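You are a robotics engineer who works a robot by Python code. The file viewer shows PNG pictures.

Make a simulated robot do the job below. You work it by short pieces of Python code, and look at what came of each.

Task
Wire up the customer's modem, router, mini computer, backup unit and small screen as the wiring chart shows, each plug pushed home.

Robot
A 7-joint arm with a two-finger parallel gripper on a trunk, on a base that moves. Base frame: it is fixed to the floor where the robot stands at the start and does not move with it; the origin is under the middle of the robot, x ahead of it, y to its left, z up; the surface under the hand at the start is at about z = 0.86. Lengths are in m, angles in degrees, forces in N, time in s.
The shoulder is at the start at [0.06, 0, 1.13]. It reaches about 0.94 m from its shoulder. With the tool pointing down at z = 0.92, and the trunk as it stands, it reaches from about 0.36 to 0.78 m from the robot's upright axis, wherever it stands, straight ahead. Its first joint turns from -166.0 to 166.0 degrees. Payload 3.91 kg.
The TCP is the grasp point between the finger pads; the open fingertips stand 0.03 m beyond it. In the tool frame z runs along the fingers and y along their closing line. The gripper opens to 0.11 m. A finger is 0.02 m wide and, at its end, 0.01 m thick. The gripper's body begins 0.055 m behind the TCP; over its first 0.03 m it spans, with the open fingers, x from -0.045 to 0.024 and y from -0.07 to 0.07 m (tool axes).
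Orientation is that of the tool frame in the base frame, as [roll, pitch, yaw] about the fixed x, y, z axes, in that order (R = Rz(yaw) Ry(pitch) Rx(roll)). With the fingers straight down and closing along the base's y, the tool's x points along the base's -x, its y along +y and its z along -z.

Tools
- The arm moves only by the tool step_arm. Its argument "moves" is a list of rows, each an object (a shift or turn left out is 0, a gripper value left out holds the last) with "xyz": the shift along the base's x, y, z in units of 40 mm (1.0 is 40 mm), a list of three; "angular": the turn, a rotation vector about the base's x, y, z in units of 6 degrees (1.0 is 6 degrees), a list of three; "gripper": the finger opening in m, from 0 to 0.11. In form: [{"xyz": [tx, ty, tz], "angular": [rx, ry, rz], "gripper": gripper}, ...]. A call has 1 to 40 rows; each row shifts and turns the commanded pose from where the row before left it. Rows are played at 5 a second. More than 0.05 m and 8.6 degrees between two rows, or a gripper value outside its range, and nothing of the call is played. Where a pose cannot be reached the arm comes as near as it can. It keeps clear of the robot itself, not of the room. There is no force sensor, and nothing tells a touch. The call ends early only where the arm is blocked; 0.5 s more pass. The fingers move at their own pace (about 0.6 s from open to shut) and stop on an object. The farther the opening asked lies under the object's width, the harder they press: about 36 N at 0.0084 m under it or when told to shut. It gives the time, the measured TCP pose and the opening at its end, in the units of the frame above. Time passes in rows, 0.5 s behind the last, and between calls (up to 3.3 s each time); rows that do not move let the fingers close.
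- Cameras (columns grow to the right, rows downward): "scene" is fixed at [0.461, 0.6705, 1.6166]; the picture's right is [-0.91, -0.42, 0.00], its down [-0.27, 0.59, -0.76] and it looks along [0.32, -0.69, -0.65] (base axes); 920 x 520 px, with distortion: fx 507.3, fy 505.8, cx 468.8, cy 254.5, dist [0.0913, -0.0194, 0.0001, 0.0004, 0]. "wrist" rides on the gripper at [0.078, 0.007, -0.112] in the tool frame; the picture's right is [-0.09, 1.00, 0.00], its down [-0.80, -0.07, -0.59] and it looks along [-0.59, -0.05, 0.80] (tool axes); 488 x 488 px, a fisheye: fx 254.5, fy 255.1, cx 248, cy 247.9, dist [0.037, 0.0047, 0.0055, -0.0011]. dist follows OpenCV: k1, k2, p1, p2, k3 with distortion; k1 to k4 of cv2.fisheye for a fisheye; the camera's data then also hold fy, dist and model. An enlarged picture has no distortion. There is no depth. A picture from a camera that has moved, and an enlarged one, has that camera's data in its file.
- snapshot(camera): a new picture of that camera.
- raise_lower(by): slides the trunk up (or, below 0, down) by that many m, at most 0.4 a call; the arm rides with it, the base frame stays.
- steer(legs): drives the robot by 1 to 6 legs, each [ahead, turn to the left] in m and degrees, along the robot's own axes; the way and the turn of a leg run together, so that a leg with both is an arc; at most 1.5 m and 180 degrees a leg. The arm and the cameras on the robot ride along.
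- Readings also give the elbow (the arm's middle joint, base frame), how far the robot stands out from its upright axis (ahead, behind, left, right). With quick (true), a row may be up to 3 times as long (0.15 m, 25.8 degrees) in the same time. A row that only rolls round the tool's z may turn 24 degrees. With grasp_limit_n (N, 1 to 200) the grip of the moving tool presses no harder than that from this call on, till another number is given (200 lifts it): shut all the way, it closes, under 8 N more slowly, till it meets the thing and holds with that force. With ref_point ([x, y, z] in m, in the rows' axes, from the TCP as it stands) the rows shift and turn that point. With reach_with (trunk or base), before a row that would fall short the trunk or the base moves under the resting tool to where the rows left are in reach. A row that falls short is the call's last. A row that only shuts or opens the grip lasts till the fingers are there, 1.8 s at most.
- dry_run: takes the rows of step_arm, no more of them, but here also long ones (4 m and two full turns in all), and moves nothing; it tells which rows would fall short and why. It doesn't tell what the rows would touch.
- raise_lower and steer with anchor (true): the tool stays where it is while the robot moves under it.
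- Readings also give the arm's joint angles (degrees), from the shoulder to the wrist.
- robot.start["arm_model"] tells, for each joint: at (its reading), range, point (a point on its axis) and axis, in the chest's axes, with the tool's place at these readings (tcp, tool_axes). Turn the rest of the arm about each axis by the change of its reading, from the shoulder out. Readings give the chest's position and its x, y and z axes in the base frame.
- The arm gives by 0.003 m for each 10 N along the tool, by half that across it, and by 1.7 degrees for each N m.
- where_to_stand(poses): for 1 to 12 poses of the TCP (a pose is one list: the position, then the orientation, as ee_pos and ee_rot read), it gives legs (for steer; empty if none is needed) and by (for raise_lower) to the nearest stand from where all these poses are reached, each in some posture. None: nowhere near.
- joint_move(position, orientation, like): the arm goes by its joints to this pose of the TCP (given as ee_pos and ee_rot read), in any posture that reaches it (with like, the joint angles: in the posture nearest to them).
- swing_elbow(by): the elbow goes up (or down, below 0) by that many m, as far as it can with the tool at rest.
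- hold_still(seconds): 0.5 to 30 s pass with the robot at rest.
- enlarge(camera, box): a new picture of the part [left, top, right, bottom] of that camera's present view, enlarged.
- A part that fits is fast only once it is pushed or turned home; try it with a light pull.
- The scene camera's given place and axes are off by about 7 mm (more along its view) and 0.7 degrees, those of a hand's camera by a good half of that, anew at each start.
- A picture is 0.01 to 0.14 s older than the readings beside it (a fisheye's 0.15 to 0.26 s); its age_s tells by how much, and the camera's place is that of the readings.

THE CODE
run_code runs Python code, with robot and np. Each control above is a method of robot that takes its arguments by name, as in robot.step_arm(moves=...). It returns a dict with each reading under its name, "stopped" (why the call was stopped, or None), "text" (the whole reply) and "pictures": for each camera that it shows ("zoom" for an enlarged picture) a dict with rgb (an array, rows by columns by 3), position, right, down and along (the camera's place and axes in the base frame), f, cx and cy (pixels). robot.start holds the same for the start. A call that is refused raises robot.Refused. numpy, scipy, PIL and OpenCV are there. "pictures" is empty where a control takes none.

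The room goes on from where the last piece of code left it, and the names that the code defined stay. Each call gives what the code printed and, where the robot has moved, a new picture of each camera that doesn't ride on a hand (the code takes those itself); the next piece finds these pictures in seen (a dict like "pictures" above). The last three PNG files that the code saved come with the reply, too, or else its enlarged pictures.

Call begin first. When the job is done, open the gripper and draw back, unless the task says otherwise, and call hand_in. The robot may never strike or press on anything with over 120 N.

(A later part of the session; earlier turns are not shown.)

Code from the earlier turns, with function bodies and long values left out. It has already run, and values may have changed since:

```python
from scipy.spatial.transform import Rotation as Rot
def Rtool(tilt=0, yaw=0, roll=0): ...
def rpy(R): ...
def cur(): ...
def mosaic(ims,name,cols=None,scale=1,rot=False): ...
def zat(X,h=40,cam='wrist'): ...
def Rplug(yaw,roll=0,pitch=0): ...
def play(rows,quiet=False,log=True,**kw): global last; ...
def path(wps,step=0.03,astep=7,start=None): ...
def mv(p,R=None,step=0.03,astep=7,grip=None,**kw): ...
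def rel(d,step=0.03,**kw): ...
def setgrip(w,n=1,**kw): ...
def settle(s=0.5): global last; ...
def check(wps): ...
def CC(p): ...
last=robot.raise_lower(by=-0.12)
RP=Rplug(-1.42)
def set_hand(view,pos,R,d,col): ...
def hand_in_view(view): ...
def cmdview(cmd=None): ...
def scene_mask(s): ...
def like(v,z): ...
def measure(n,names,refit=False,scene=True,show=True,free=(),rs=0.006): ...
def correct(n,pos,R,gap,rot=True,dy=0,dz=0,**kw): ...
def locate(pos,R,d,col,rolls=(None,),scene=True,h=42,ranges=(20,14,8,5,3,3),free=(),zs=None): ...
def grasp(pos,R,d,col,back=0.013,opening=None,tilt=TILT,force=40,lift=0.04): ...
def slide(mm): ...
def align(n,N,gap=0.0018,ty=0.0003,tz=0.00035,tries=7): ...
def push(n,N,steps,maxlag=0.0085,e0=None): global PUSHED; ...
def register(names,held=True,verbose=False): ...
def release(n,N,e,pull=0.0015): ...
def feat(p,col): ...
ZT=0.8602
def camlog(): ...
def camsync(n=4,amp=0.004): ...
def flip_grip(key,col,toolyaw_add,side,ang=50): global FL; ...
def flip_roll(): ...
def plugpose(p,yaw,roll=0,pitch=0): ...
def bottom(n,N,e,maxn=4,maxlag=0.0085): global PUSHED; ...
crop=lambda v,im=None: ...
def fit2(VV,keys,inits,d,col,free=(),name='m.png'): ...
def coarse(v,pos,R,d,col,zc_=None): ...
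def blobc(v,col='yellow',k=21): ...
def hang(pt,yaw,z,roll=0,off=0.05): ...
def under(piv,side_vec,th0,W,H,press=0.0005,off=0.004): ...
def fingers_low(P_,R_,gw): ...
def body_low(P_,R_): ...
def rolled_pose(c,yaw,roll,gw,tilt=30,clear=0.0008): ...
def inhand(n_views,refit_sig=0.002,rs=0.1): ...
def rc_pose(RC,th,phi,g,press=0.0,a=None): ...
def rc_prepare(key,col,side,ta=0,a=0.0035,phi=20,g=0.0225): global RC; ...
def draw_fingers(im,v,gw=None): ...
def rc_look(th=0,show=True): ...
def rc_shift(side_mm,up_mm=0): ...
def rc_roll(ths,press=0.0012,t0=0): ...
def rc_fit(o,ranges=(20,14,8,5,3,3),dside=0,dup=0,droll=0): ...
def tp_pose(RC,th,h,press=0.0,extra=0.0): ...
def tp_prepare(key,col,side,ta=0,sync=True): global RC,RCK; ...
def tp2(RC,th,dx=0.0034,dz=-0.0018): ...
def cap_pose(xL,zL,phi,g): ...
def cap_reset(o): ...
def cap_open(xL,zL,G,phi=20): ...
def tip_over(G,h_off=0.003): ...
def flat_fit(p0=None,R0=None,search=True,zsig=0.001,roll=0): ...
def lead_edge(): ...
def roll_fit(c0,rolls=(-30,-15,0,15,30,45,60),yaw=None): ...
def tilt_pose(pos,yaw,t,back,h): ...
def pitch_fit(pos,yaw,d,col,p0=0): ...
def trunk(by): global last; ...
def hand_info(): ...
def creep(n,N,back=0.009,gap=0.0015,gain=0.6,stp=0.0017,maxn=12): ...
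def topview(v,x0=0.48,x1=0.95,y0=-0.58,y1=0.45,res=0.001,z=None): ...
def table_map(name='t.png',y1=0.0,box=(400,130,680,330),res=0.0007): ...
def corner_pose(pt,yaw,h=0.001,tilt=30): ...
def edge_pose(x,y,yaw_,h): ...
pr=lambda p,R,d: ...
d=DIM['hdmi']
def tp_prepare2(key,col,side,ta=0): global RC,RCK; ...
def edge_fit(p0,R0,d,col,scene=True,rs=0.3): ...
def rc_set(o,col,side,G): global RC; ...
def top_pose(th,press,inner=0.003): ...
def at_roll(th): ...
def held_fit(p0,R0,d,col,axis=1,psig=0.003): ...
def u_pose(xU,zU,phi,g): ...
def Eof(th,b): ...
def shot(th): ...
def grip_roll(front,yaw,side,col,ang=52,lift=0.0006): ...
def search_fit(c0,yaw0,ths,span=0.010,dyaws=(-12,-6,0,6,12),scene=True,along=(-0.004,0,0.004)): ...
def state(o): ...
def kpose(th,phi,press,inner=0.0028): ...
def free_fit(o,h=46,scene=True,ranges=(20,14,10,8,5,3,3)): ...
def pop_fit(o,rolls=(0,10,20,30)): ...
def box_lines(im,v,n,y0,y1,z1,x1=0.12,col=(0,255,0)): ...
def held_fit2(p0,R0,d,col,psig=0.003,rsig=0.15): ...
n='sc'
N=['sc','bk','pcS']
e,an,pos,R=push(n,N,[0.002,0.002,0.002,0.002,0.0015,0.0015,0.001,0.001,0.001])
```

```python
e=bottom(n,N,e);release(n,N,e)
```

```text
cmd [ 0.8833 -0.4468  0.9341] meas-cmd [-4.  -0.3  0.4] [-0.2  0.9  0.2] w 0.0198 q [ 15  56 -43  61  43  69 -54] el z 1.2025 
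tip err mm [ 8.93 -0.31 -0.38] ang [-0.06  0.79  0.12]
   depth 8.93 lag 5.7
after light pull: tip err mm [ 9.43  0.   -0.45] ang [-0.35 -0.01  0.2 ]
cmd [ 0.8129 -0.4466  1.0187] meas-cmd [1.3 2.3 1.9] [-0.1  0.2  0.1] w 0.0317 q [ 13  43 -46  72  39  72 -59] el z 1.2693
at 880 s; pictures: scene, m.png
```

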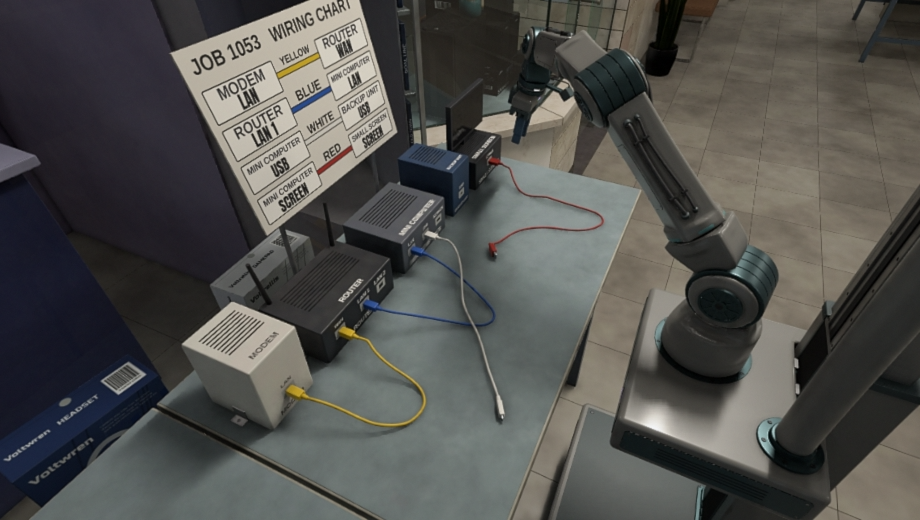

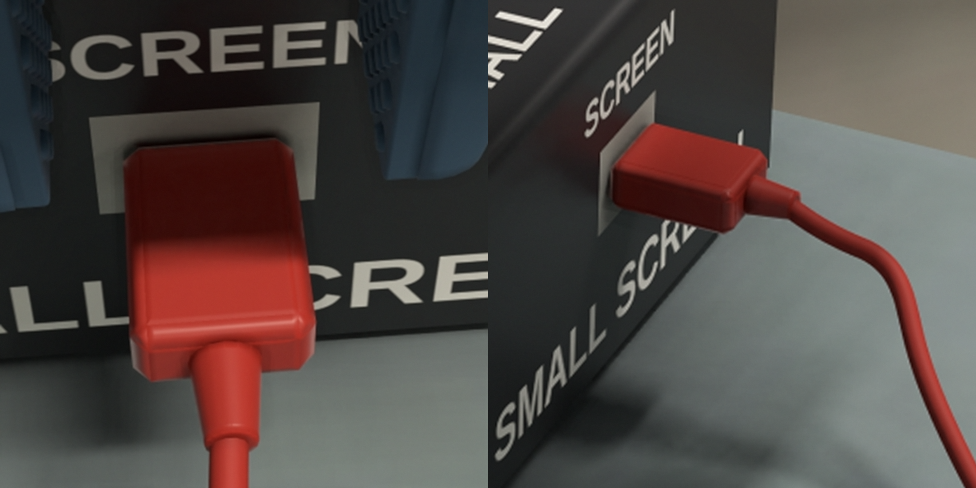

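```python
w=[(np.array([0.76,-0.25,1.02]),Rtool(0,60),0.024),(np.array([0.762,-0.155,0.945]),Rtool(0,128),0.024)]
check([x[:2] for x in w]);play(path(w,0.03,8));settle();camsync()
RC['col']='red'
ims,o=edge_fit(np.array([0.755,-0.138,0.871]),Rplug(132,90),d,'red')
mosaic(ims,'m.png')
```

```text
every row is in reach
cmd [ 0.762 -0.155  0.945] meas-cmd [0.9 0.6 1. ] [ 0.1 -0.   0.2] w 0.0236 q [  -8   22  -22  111   11   49 -148] el z 1.351 
camsync mm [ 1.79 -1.04  2.14] sd [0.39 0.29 0.57] deg [0.06 0.02 0.22]
n [160, 108] med px [0.47, 0.44] pos [ 0.7537 -0.1374  0.8709] rpy [ 89.    0.  129.9] {} [[-0.0, 0.0, 0.0], [1.3, -0.0, 0.5]]
at 889 s; pictures: scene, m.png
```

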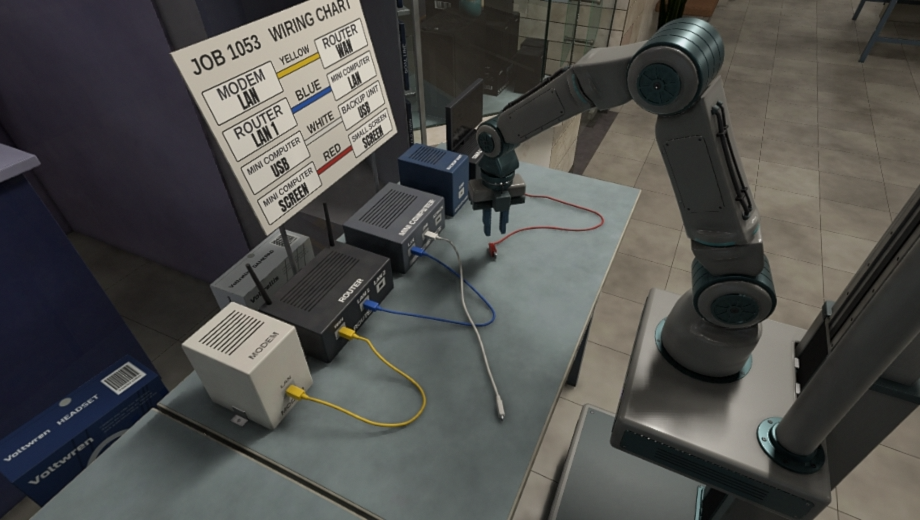

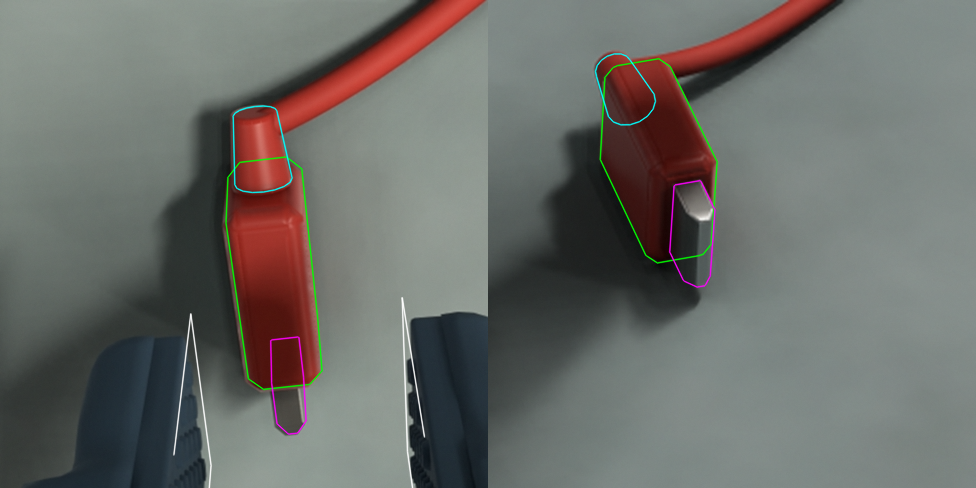

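```python
pos,R,_=o;yaw=rpy(R)[2];ax=Rplug(yaw)[:,0];c=pos-ax*0.014
g=np.array([c[0],c[1],ZT+0.0135+0.03])
mv(g+[0,0,0.015],Rtool(0,yaw),quiet=True);mv(g,step=0.006);settle()
v=CC(zat(c,42))
setgrip(0,grasp_limit_n=12,log=False);settle()
set_hand(v,pos,Rplug(yaw,90),d,'red')
def boot_pose(x,y,yw,h): return plugpose(np.array([x,y,0.8709+h])+Rplug(yw)[:,0]*0.0375,yw,90)
bt=pos-ax*0.0375
w=[boot_pose(*a) for a in((bt[0],bt[1],yaw,0.006),(bt[0],bt[1],95,0.006),(bt[0]+0.002,bt[1],65,0.006),(0.79,-0.18,40,0.006),(0.792,-0.205,18,0.006),(0.79,-0.215,8,0.005))]
check(w);play(path(w,0.012,6),log=False);settle();camsync()
im,o4=held_fit(*hand_in_view(cmdview()),d,'red')
mosaic(im,'m.png');table_map()
```

```text
cmd [ 0.7627 -0.1481  0.9037] meas-cmd [-0.4  3.8 -0.9] [ 0.  -0.  -0.2] w 0.0236 q [  -8   26  -21  113   14   43 -151] el z 1.3394 
cmd [ 0.7627 -0.1481  0.9037] meas-cmd [-0.3  4.1 -1.1] [ 0.  -0.  -0.2] w 0.0102 q [  -8   26  -21  113   13   43 -151] el z 1.3394 
every row is in reach
cmd [ 0.8133 -0.2117  0.9087] meas-cmd [-1.2  2.3 -0.7] [ 0.1  0.  -0.1] w 0.0102 q [-18  41 -48 100  36  56 -51] el z 1.283 
camsync mm [-1.41  1.81 -0.13] sd [0.64 0.64 0.55] deg [0.13 0.1  0.01]
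n [115, 122] med px [1.03, 0.36] pos [ 0.8248 -0.208   0.8764] rpy [90.2  0.3  8. ] {} [[-0.0, 0.0, -0.0], [0.6, -0.1, 0.4]]
plug centre in tool [ 0.9  0.  32.1]
at 903 s; pictures: scene, m.png, t.png
```

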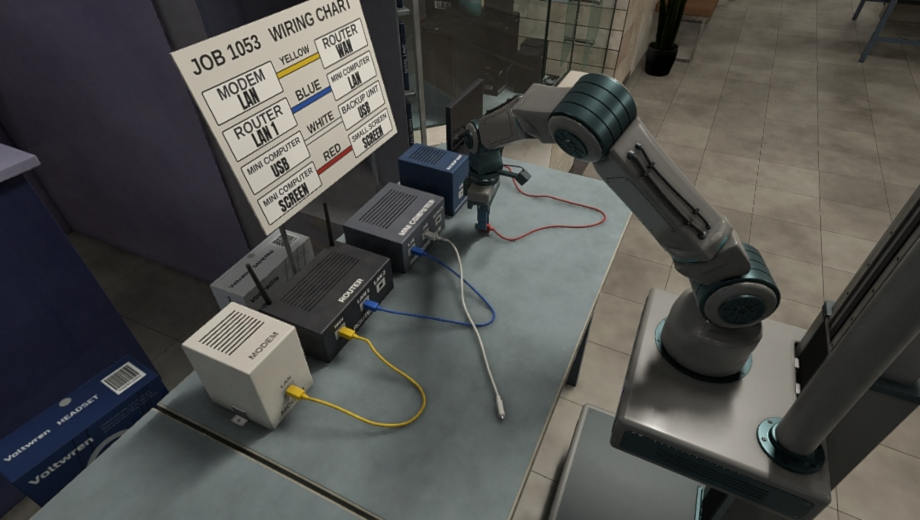

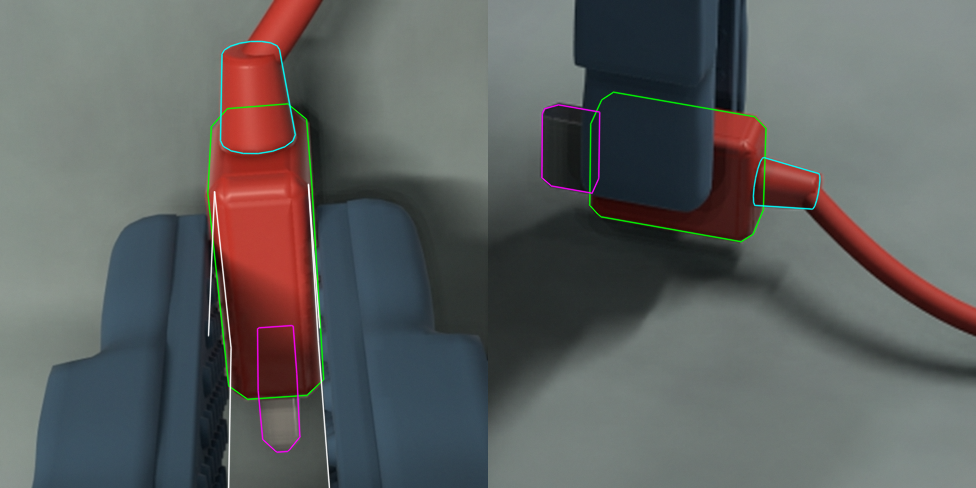

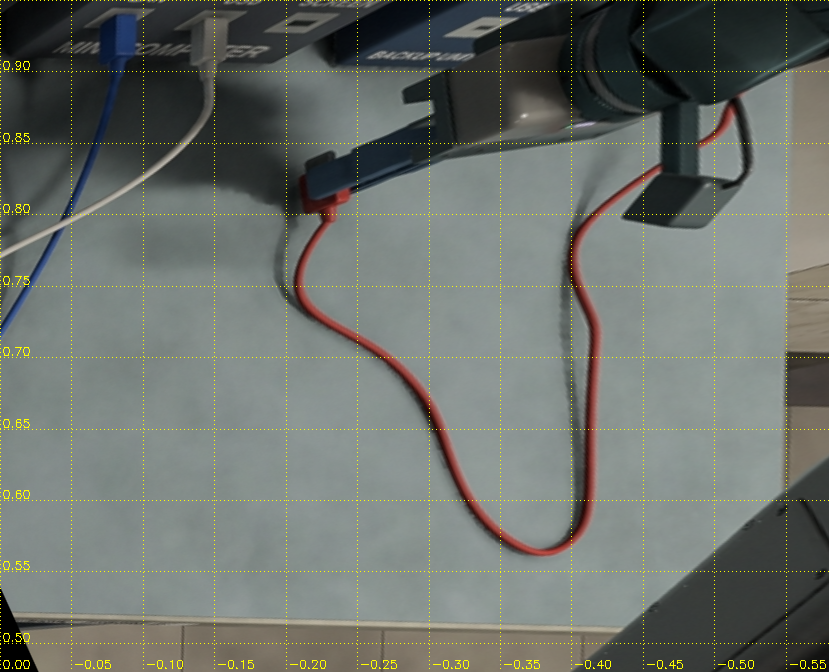

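```python
pos=np.array([0.8248,-0.208,0.8709]);mv(*plugpose(pos,8,90),step=0.003,log=False);settle()
def timed(w,**kw):
    t0=last['t'];setgrip(w,log=False,quiet=True,**kw);t1=last['t'];w1=last['gripper_width'];settle();print('cmd',w,'dt %.2f'%(t1-t0),'w',w1,last['gripper_width'])
timed(0,grasp_limit_n=4)
timed(0.0122)
timed(0)
timed(0.0142)
timed(0.0155)
timed(0.023)
rel([0,0,0.022],step=0.008,quiet=True);settle()
ims,o=edge_fit(pos,Rplug(8,90),d,'red')
mosaic(ims,'m.png')
```

```text
cmd [ 0.8117 -0.2098  0.903 ] meas-cmd [ 0.4  1.3 -0.5] [-0.2  0.2 -0. ] w 0.0102 q [-19  41 -48 100  36  55 -52] el z 1.2814 
cmd 0 dt 0.60 w 0.0105 0.0106
cmd 0.0122 dt 1.30 w 0.0158 0.0127
cmd 0 dt 0.70 w 0.0106 0.0106
cmd 0.0142 dt 0.60 w 0.0143 0.0143
cmd 0.0155 dt 0.80 w 0.0153 0.0153
cmd 0.023 dt 0.50 w 0.0233 0.0233
n [192, 147] med px [0.72, 0.51] pos [ 0.8295 -0.2063  0.8709] rpy [89.   0.   7.8] {} [[0.0, 0.0, -0.0], [-0.4, -0.8, 0.7]]
at 913 s; pictures: scene, m.png
```

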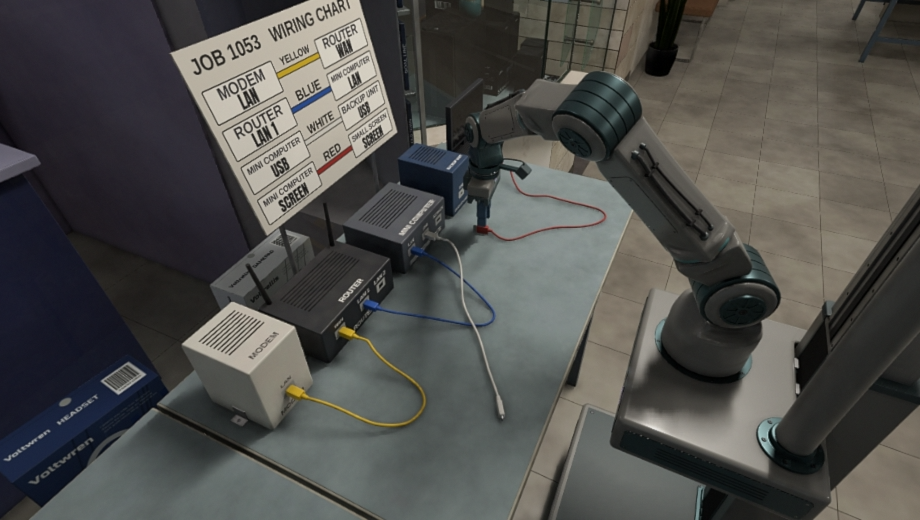

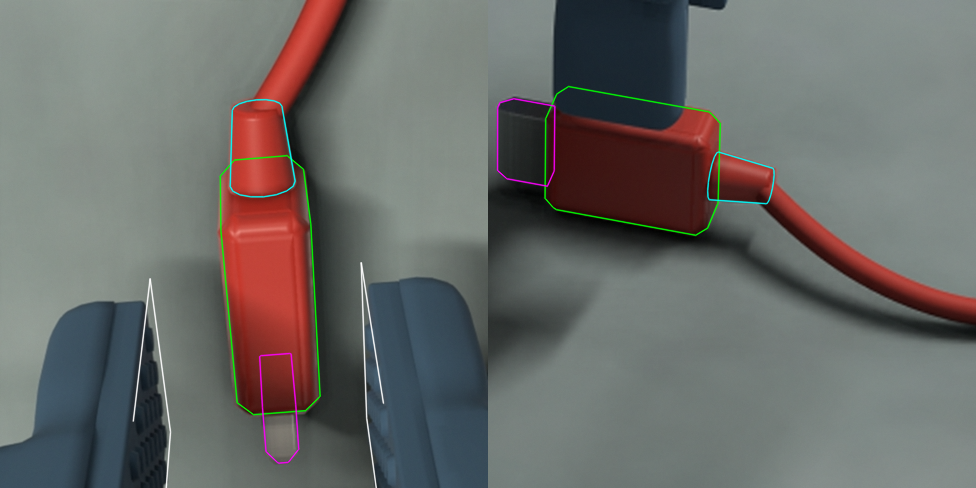

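```python
def as_side(o,side):
    e=rpy(o[1]);r=e[0]
    if r*side<-20: r=r+180*side
    return (o[0],Rplug(e[2],r,e[1]),o[2])
def start_roll(o,col,side,G,press=0.0018):
    global RC
    RC=dict(d=o[2],side=side,ta=0,col=col,G=G);o=as_side(o,side);state(o);th0=max(RC['th'],0)
    p,Rt=kpose(th0,th0+4,-0.006,0.002);mv(p+[0,0,0.008],Rt,grip=G,quiet=True,astep=4);mv(p,Rt,step=0.005);settle()
    ims,o=edge_fit(o[0],o[1],o[2],col,scene=False,rs=0.02);state(o);th0=max(RC['th'],0)
    mv(*kpose(th0,th0+4,press,0.002),step=0.002,log=False);settle()
    return ims,o,th0
camsync()
ims,o=edge_fit(o[0],o[1],d,'red')
ims,o,th0=start_roll(o,'red',-1,0.0233)
play(path([kpose(t,f,0.002,i_) for t,f,i_ in((5,9,0.002),(10,14,0.002),(15,18,0.002),(20,20,0.002))],0.002,3),log=False);settle()
ims+=shot(20)
mosaic(ims,'m.png')
```

```text
camsync mm [-0.33 -0.39 -0.05] sd [0.68 0.9  0.36] deg [-0.35  0.22 -0.08]
n [191, 141] med px [0.65, 0.56] pos [ 0.8287 -0.208   0.8707] rpy [88.9 -0.2  7.8] {} [[-0.0, -0.0, -0.0], [0.7, 0.1, 0.3]]
th -1.1 yaw 7.8 K [-11.2  20.8] U [-17.3  34.7  -3.5] L [ 6.  34.8 -3.4] dz -0.1
cmd [ 0.8126 -0.1934  0.9181] meas-cmd [1.1 1.7 0.6] [0.  0.  0.1] w 0.0233 q [-18  40 -47  99  37  60 -51] el z 1.2856 
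n [80] med px [0.43] pos [ 0.8274 -0.2079  0.8708] rpy [-90.6  -0.1   8.3] {} [[0.0, 0.0, 0.0]]
th -0.6 yaw 8.3 K [-11.   20.9] U [-35.7  28.8   1.5] L [-12.5  27.1   1.3] dz 0.7
cmd [ 0.8112 -0.1932  0.9103] meas-cmd [1.7 0.3 2.4] [-0.1 -0.2  0.1] w 0.0233 q [-18  40 -47  99  37  59 -52] el z 1.2864 
cmd [ 0.8136 -0.2098  0.9145] meas-cmd [0.3 1.4 0.7] [-0.1 -0.6  0.1] w 0.0232 q [ -5  42 -39  93  44  73 -59] el z 1.2793
at 924 s; pictures: scene, m.png
```

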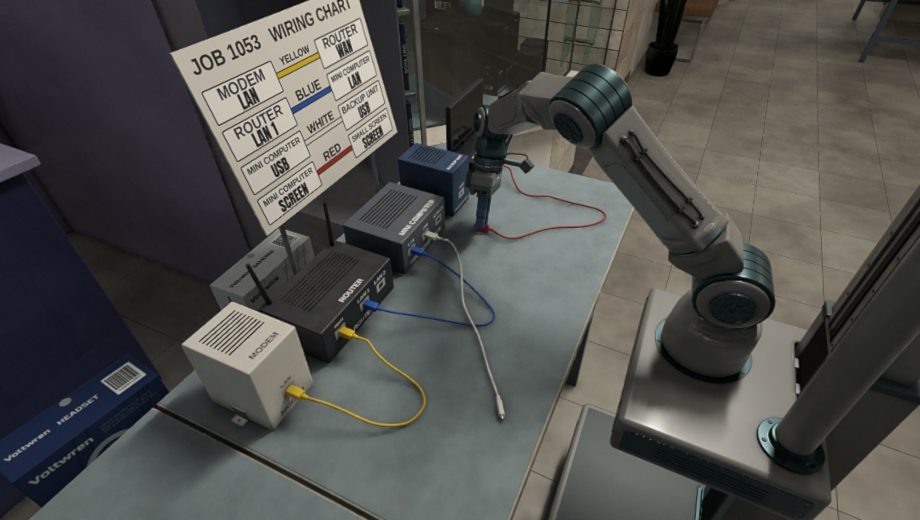

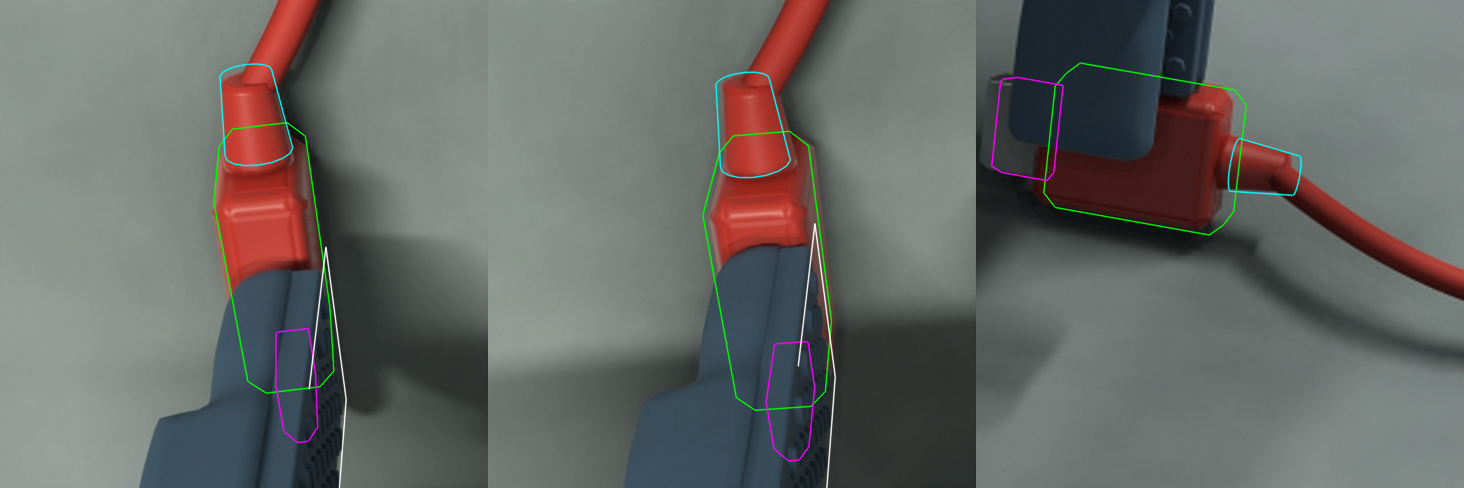

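```python
piv0=RC['piv'].copy();yaw0=RC['yaw']
ims,o=free_fit(at_roll(18));state(o)
z=zat(RC['c']-RC['ax']*0.008+[0,0,0.01],16)
mosaic(ims+[z['rgb']],'m.png')
```

```text
n [87, 122] med px [0.26, 0.21] pos [ 0.8294 -0.2111  0.8721] rpy [-70.5   0.4   7.9] {} [[-0.0, 0.0, -0.0], [0.4, -0.1, 0.4]]
th 19.5 yaw 7.9 K [-3.2 23.4] U [-26.1  30.   -1.7] L [-4.4 22.1 -1.5] dz 0.6
at 924 s; pictures: m.png
```

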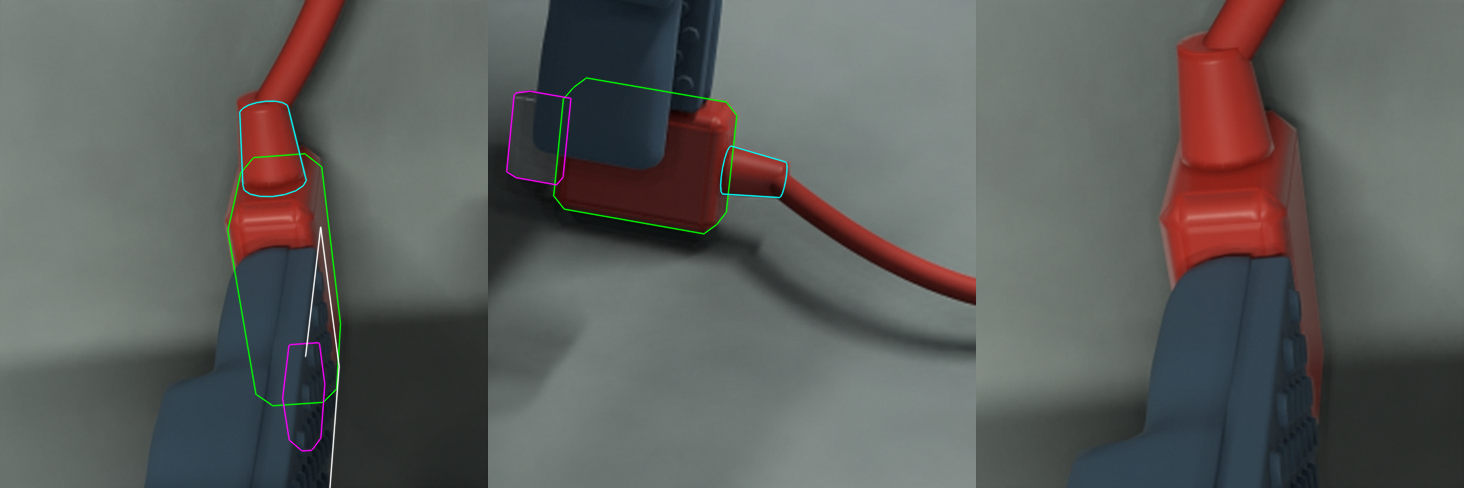

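```python
play(path([kpose(t,f,0.0019,0.0013) for t,f in((24,20),(30,18),(35,14),(40,9),(45,4))],0.002,3),log=False);settle()
ims,o=free_fit(at_roll(45));state(o)
mosaic(ims,'m.png')
```

```text
cmd [ 0.8153 -0.211   0.9116] meas-cmd [-0.7 -0.6 -0.7] [ 0.2 -0.2 -0. ] w 0.0232 q [-15  41 -46  98  38  60 -54] el z 1.2828 
n [89, 39] med px [1.11, 1.12] pos [ 0.8256 -0.2127  0.8714] rpy [-42.    9.7  18.1] {} [[0.0, 0.0, 0.0], [-0.4, -0.3, 0.1]]
th 48.0 yaw 18.1 K [ 8.4 22.1] U [-14.1  22.3   6.9] L [ 8.7 20.7  2.8] dz -0.7
at 926 s; pictures: scene, m.png
```

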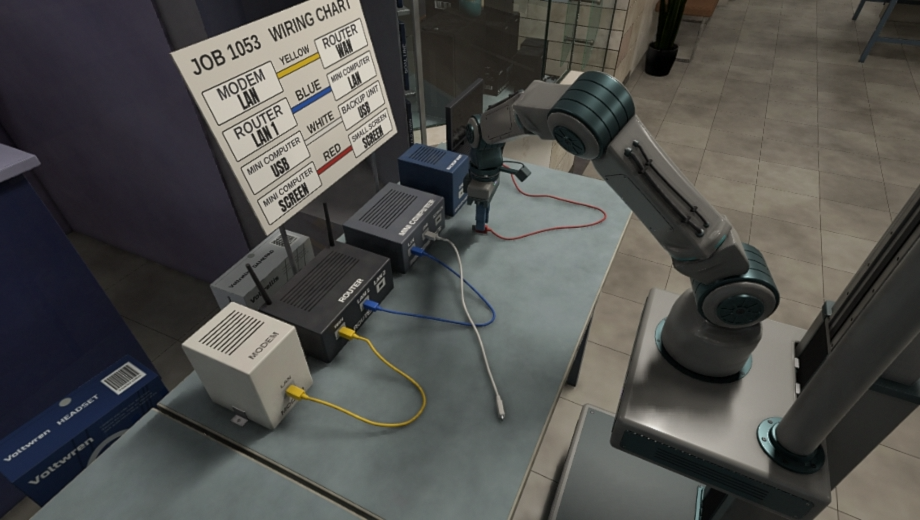

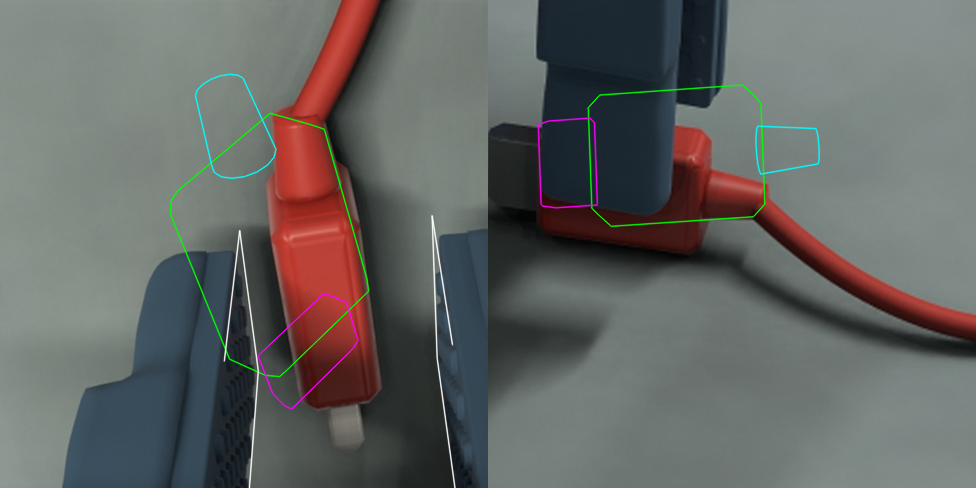

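```python
rel([0,0,0.012],step=0.006,quiet=True,log=False);mv([0.817,-0.207,0.925],Rtool(0,10),quiet=True);settle();camsync()
RC['side']=-1
ims,o=edge_fit(np.array([0.832,-0.207,0.871]),Rplug(11,-88),d,'red')
def start_roll(o,col,side,G,press=0.0018,inner=0.0036,lead=3):
    global RC
    RC=dict(d=o[2],side=side,ta=0,col=col,G=G);o=as_side(o,side);state(o);th0=max(RC['th'],0)
    p,Rt=kpose(th0,th0+lead,-0.006,inner);mv(p+[0,0,0.008],Rt,grip=G,quiet=True,astep=4);mv(p,Rt,step=0.005);settle()
    ims,o=free_fit(o,ranges=(12,8,5,3,3));state(o);th0=max(RC['th'],0)
    mv(*kpose(th0,th0+lead,press,inner),step=0.002,log=False);settle()
    return ims,o,th0
ims,o,th0=start_roll(o,'red',-1,0.0233)
play(path([kpose(t,f,0.0021,0.0036) for t,f in((5,8),(10,13),(15,17),(20,19),(25,19)) if t>th0],0.002,3),log=False);settle()
im,o=free_fit(at_roll(25));state(o)
mosaic(ims+im,'m.png',2)
```

```text
camsync mm [-0.26 -0.11 -0.03] sd [0.4  0.46 0.38] deg [ 0.08 -0.03  0.17]
n [192, 140] med px [0.67, 0.55] pos [ 0.8313 -0.2072  0.8709] rpy [-92.1   0.3  11. ] {} [[-0.0, 0.0, -0.0], [0.8, -0.1, 0.6]]
th -2.1 yaw 11.0 K [-11.5  20.6] U [-20.3  34.8  -0.1] L [ 2.9 34.8 -0.4] dz -0.2
cmd [ 0.814  -0.1915  0.918 ] meas-cmd [ 1.   0.9 -0.6] [ 0.  -0.1  0. ] w 0.0232 q [-19  40 -47  99  36  59 -53] el z 1.2885 
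n [80, 79] med px [0.57, 0.47] pos [ 0.8321 -0.2069  0.8714] rpy [-90.8  -1.   12.5] {} [[-0.0, 0.0, -0.0], [0.1, -0.2, 0.2]]
th -0.8 yaw 12.5 K [-11.1  20.8] U [-37.6  28.4   0.1] L [-14.4  27.2  -0.6] dz 0.0
cmd [ 0.8143 -0.1915  0.9102] meas-cmd [1.2 0.8 2.8] [-0.2 -0.  -0.3] w 0.0234 q [-18  40 -46  99  36  58 -54] el z 1.2862 
cmd [ 0.8184 -0.2099  0.915 ] meas-cmd [ 0.2 -0.1  1.9] [-0.  -0.   0.1] w 0.023 q [ -5  43 -39  90  42  74 -61] el z 1.27 
n [96, 127] med px [0.33, 0.37] pos [ 0.833  -0.2116  0.8723] rpy [-67.3   0.1  11.3] {} [[-0.0, 0.0, -0.0], [0.2, -0.4, 0.5]]
th 22.7 yaw 11.3 K [-1.9 23.5] U [-26.   30.2  -0.4] L [-4.3 22.7  0.1] dz 1.9
at 940 s; pictures: scene, m.png
```

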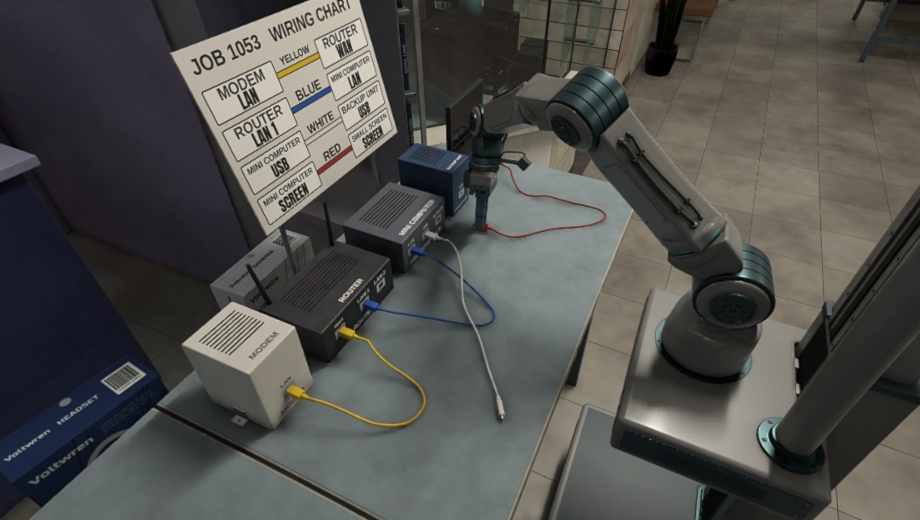

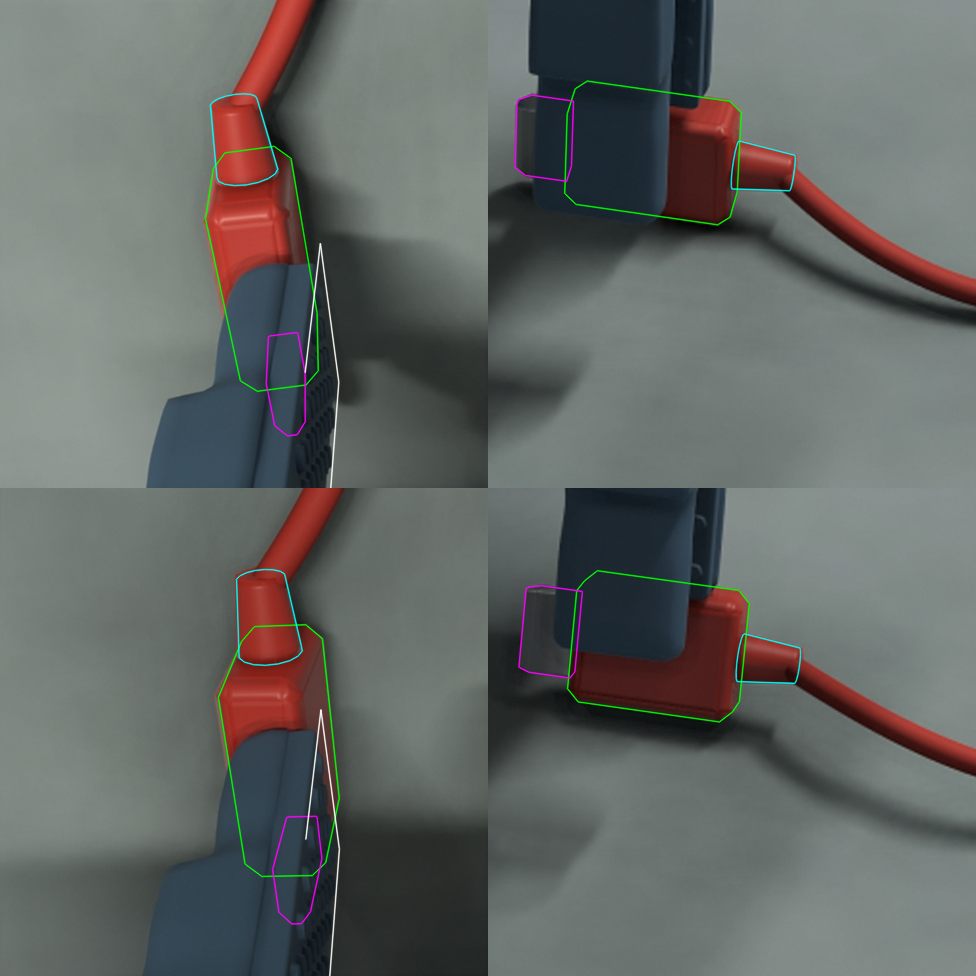

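```python
play(path([kpose(t,f,0.0021,0.0028) for t,f in((27,18),(31,16),(35,13),(40,9),(45,4))],0.002,3),log=False);settle()
ims,o=free_fit(at_roll(45));state(o)
if 38<RC['th']<55 and abs(rpy(o[1])[1])<4:
    play(path([kpose(t,f,pp,inn) for t,f,pp,inn in((51,0,0.0016,0.0028),(58,0,0.0012,0.003),(65,0,0.001,0.0034),(72,0,0.0008,0.004),(80,0,0.0004,0.005),(88,0,0.0,0.006))],0.002,3),log=False);settle()
    im,o=free_fit(at_roll(88));state(o);ims+=im
mosaic(ims,'m.png',2)
```

```text
cmd [ 0.8184 -0.2102  0.9115] meas-cmd [ 0.9 -0.4  0.7] [ 0.1 -0.3 -0.2] w 0.0234 q [-15  41 -46  97  37  60 -56] el z 1.2797 
n [151, 84] med px [0.31, 0.4] pos [ 0.8337 -0.2156  0.8714] rpy [-40.8   0.5  10.6] {} [[-0.0, 0.0, -0.0], [0.3, -0.5, 0.7]]
th 49.2 yaw 10.6 K [ 8.8 21.9] U [-17.4  22.2  -0.3] L [ 5.9 20.6  0. ] dz 0.6
cmd [ 0.8197 -0.2167  0.9017] meas-cmd [ 0.4  0.7 -0.4] [ 0.  -0.2 -0.2] w 0.0233 q [-17  42 -47  98  36  56 -54] el z 1.2781 
n [178, 73] med px [1.02, 0.47] pos [ 0.8358 -0.2207  0.8655] rpy [ 0.7 -0.1  8.2] {} [[-0.0, 0.0, -0.0], [0.2, -0.2, 0.4]]
th 90.7 yaw 8.2 K [21.1 10.6] U [-7.3 11.5 -1.8] L [15.9 11.5 -0.9] dz -0.4
at 945 s; pictures: scene, m.png
```

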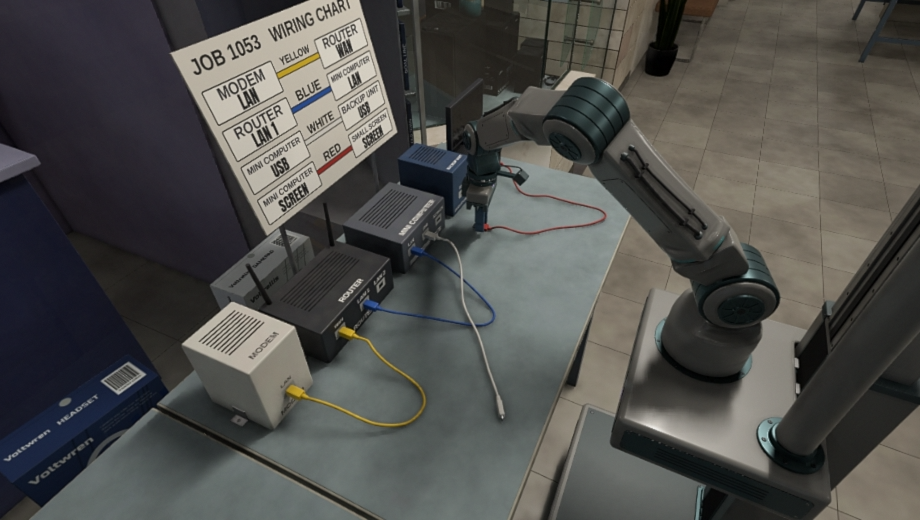

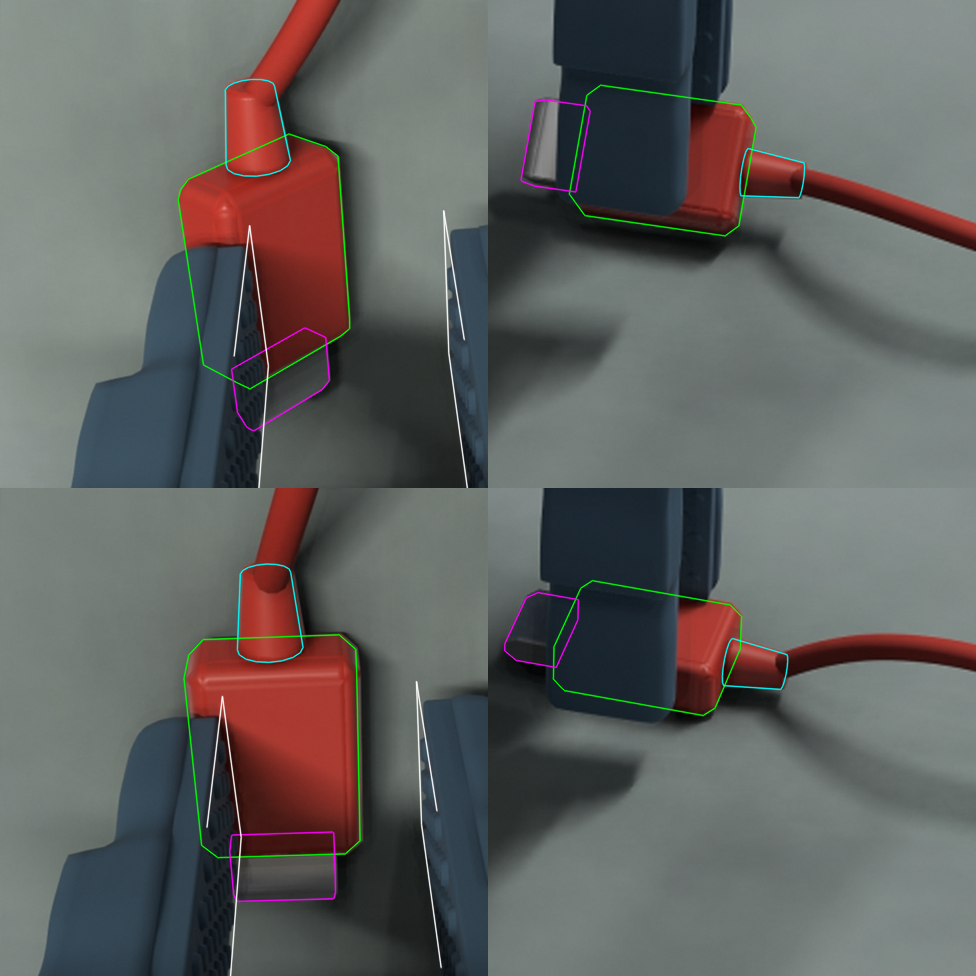

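```python
cap_reset(o)
mv(*cap_pose(0.012,0.0130,0,RC['G'])[:2],step=0.002,log=False,quiet=True)
mv(*cap_pose(0.012,0.0160,0,RC['G'])[:2],step=0.002,log=False);settle(1.0)
im,o2=free_fit(o)
mosaic(im,'m.png',2)
```

```text
cmd [ 0.8205 -0.2126  0.9062] meas-cmd [ 1.1  0.7 -0.4] [ 0.  -0.1  0. ] w 0.0233 q [-18  42 -47  98  36  56 -52] el z 1.2794 
n [172, 72] med px [1.01, 1.03] pos [ 0.8364 -0.2191  0.8672] rpy [-8.5 -0.4  7.4] {} [[0.0, 0.0, -0.0], [-0.3, -0.3, 0.2]]
at 948 s; pictures: scene, m.png
```

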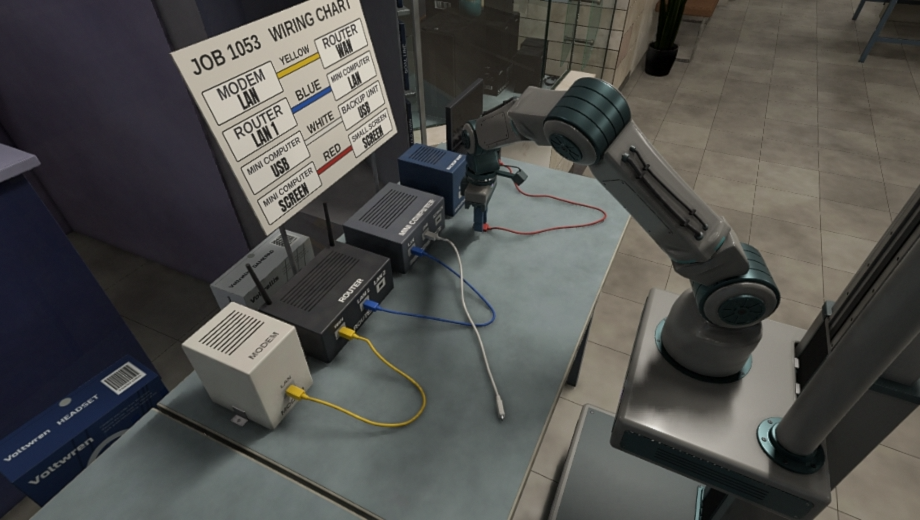

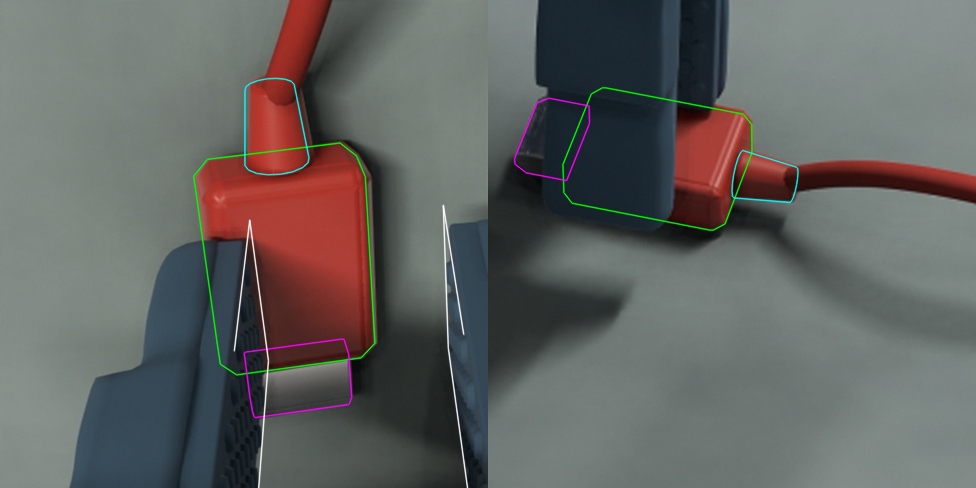

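```python
def capt(xL,zL,phi,tilt,back=0.0235):
    Rt=Rot.from_rotvec(RC['ax']*RC['side']*phi,degrees=True).as_matrix()@Rtool(tilt,RC['yaw'])
    u=Rt[:,1]*np.sign(Rt[:,1]@RC['s'])
    cp=RC['piv']+RC['s']*xL+[0,0,zL]+RC['ax']*(0.014-back)
    return cp-u*RC['G']/2-Rt@np.array([0.01,0,0.03]),Rt
mv(*cap_pose(0.013,0.0115,0,RC['G'])[:2],step=0.002,log=False,quiet=True);settle()
ims,o=free_fit(o);cap_reset(o)
w=[capt(0.0135,0.0114,0,6,0.024),capt(0.014,0.0112,3,12,0.0238),capt(0.0145,0.0110,6,18),capt(0.015,0.0110,10,24),capt(0.016,0.0112,16,24)]
print([round(body_low(*x)*1e3) for x in w],[round(fingers_low(*x,0.0233)*1e3,1) for x in w]);check(w)
play(path(w[:3],0.004,3),log=False);settle()
im,o=free_fit(o);ims+=im
mosaic(ims,'m.png',2)
```

```text
n [171, 65] med px [1.11, 0.49] pos [ 0.8364 -0.2205  0.8656] rpy [2.  0.1 6.5] {} [[0.0, 0.0, -0.0], [-0.3, -0.2, 0.1]]
[94, 87, 78, 67, 57] [np.float64(11.4), np.float64(9.5), np.float64(7.5), np.float64(5.2), np.float64(2.0)]
every row is in reach
cmd [ 0.812  -0.2121  0.9014] meas-cmd [-0.6  0.4 -0.2] [-0.1 -0.1 -0.3] w 0.0233 q [-18  32 -43 114  50  30 -66] el z 1.3197 
n [161, 60] med px [0.28, 0.53] pos [ 0.8372 -0.22    0.8664] rpy [ 0.4 -0.4  7.3] {} [[0.0, 0.0, 0.0], [-0.4, -0.0, -0.2]]
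at 952 s; pictures: scene, m.png
```

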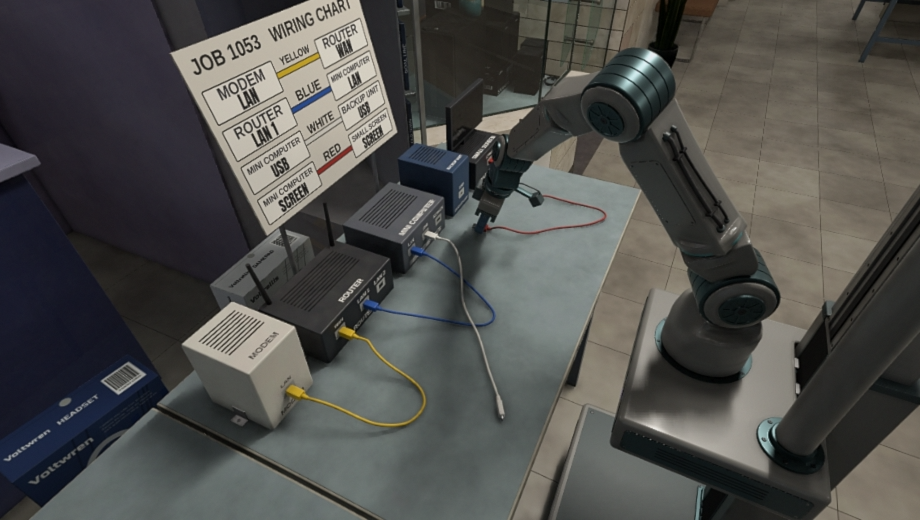

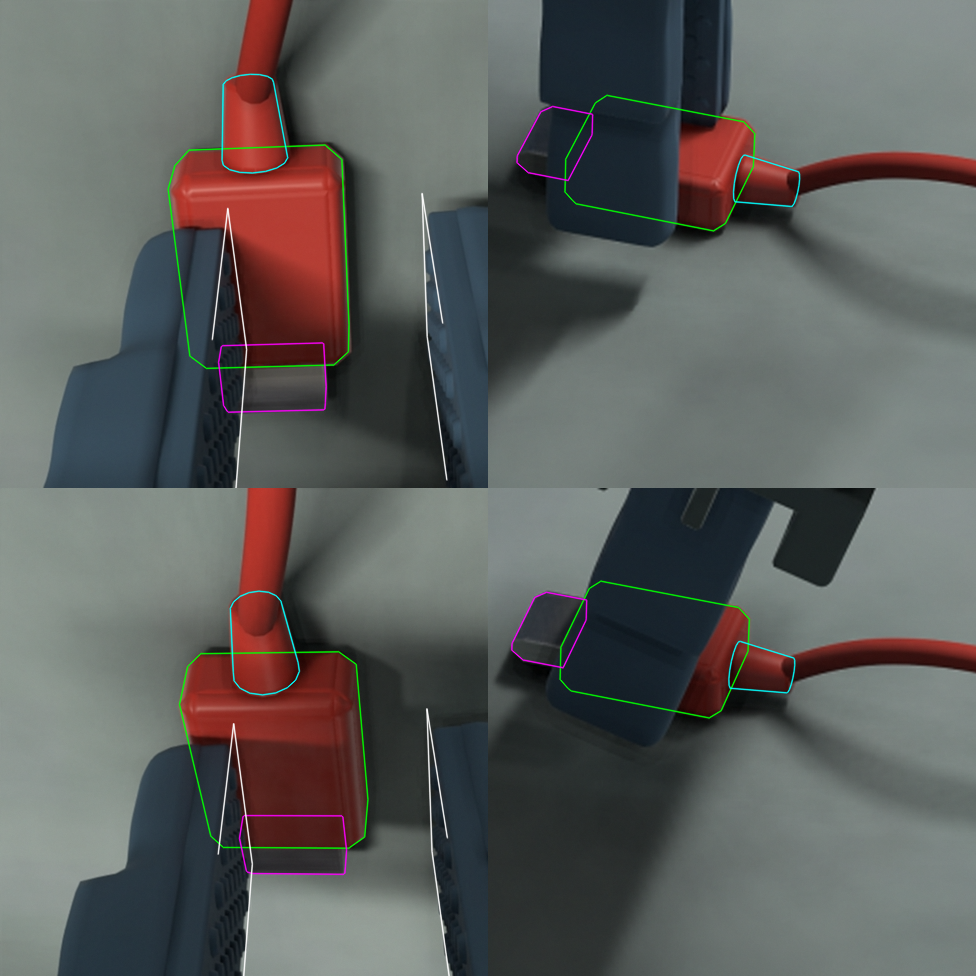

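```python
cap_reset(o)
play(path([capt(0.015,0.0112,10,22),capt(0.0165,0.0118,15,24)],0.004,3),log=False);settle()
ims,o=free_fit(o);cap_reset(o)
o2=o
if abs(rpy(o[1])[0])<9:
  for xl in (0.0187,0.0199,0.0209,0.0219):
    mv(*capt(xl,0.0122,15,24),step=0.002,log=False,quiet=True);settle()
    im,o2=pop_fit(o)
    if rpy(o2[1])[0]*RC['side']>10: break
  print(xl);ims+=im
print('low',fingers_low(*cur(),0.0233))
mosaic(ims,'m.png',2)
```

```text
cmd [ 0.8092 -0.21    0.8994] meas-cmd [1.3 1.5 1.3] [ 0.1 -0.1  0. ] w 0.0233 q [-16  28 -35 121  58  13 -77] el z 1.331 
n [160, 61] med px [0.35, 0.86] pos [ 0.838  -0.2192  0.8669] rpy [-2.9 -0.3  7.8] {} [[0.0, -0.0, 0.0], [-0.5, 0.0, -0.3]]
n [169] med px [0.22] pos [ 0.8379 -0.2192  0.867 ] rpy [-4.9 -0.   8.2] {} [[-0.0, 0.0, 0.0]]
n [169, 60] med px [0.24, 1.01] pos [ 0.838  -0.2192  0.867 ] rpy [-5.  -0.2  8.2] {} [[0.0, -0.0, 0.0], [-0.3, 0.0, -0.2]]
n [184] med px [0.31] pos [ 0.8377 -0.2191  0.8669] rpy [-4.2 -0.2  8.6] {} [[0.0, -0.0, 0.0]]
n [186, 58] med px [0.31, 1.04] pos [ 0.8378 -0.2191  0.8668] rpy [-4.2 -0.3  8.6] {} [[0.0, -0.0, 0.0], [-0.1, 0.0, -0.1]]
n [191] med px [0.57] pos [ 0.8401 -0.2174  0.8687] rpy [-20.5  -0.8  11.1] {} [[-0.0, 0.0, -0.0]]
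n [182, 76] med px [0.36, 0.73] pos [ 0.8387 -0.2172  0.8697] rpy [-20.9  -0.3  10.6] {} [[0.0, 0.0, 0.0], [-0.5, -0.1, -0.2]]
0.0209
low 0.003401907761409362
at 957 s; pictures: scene, m.png
```

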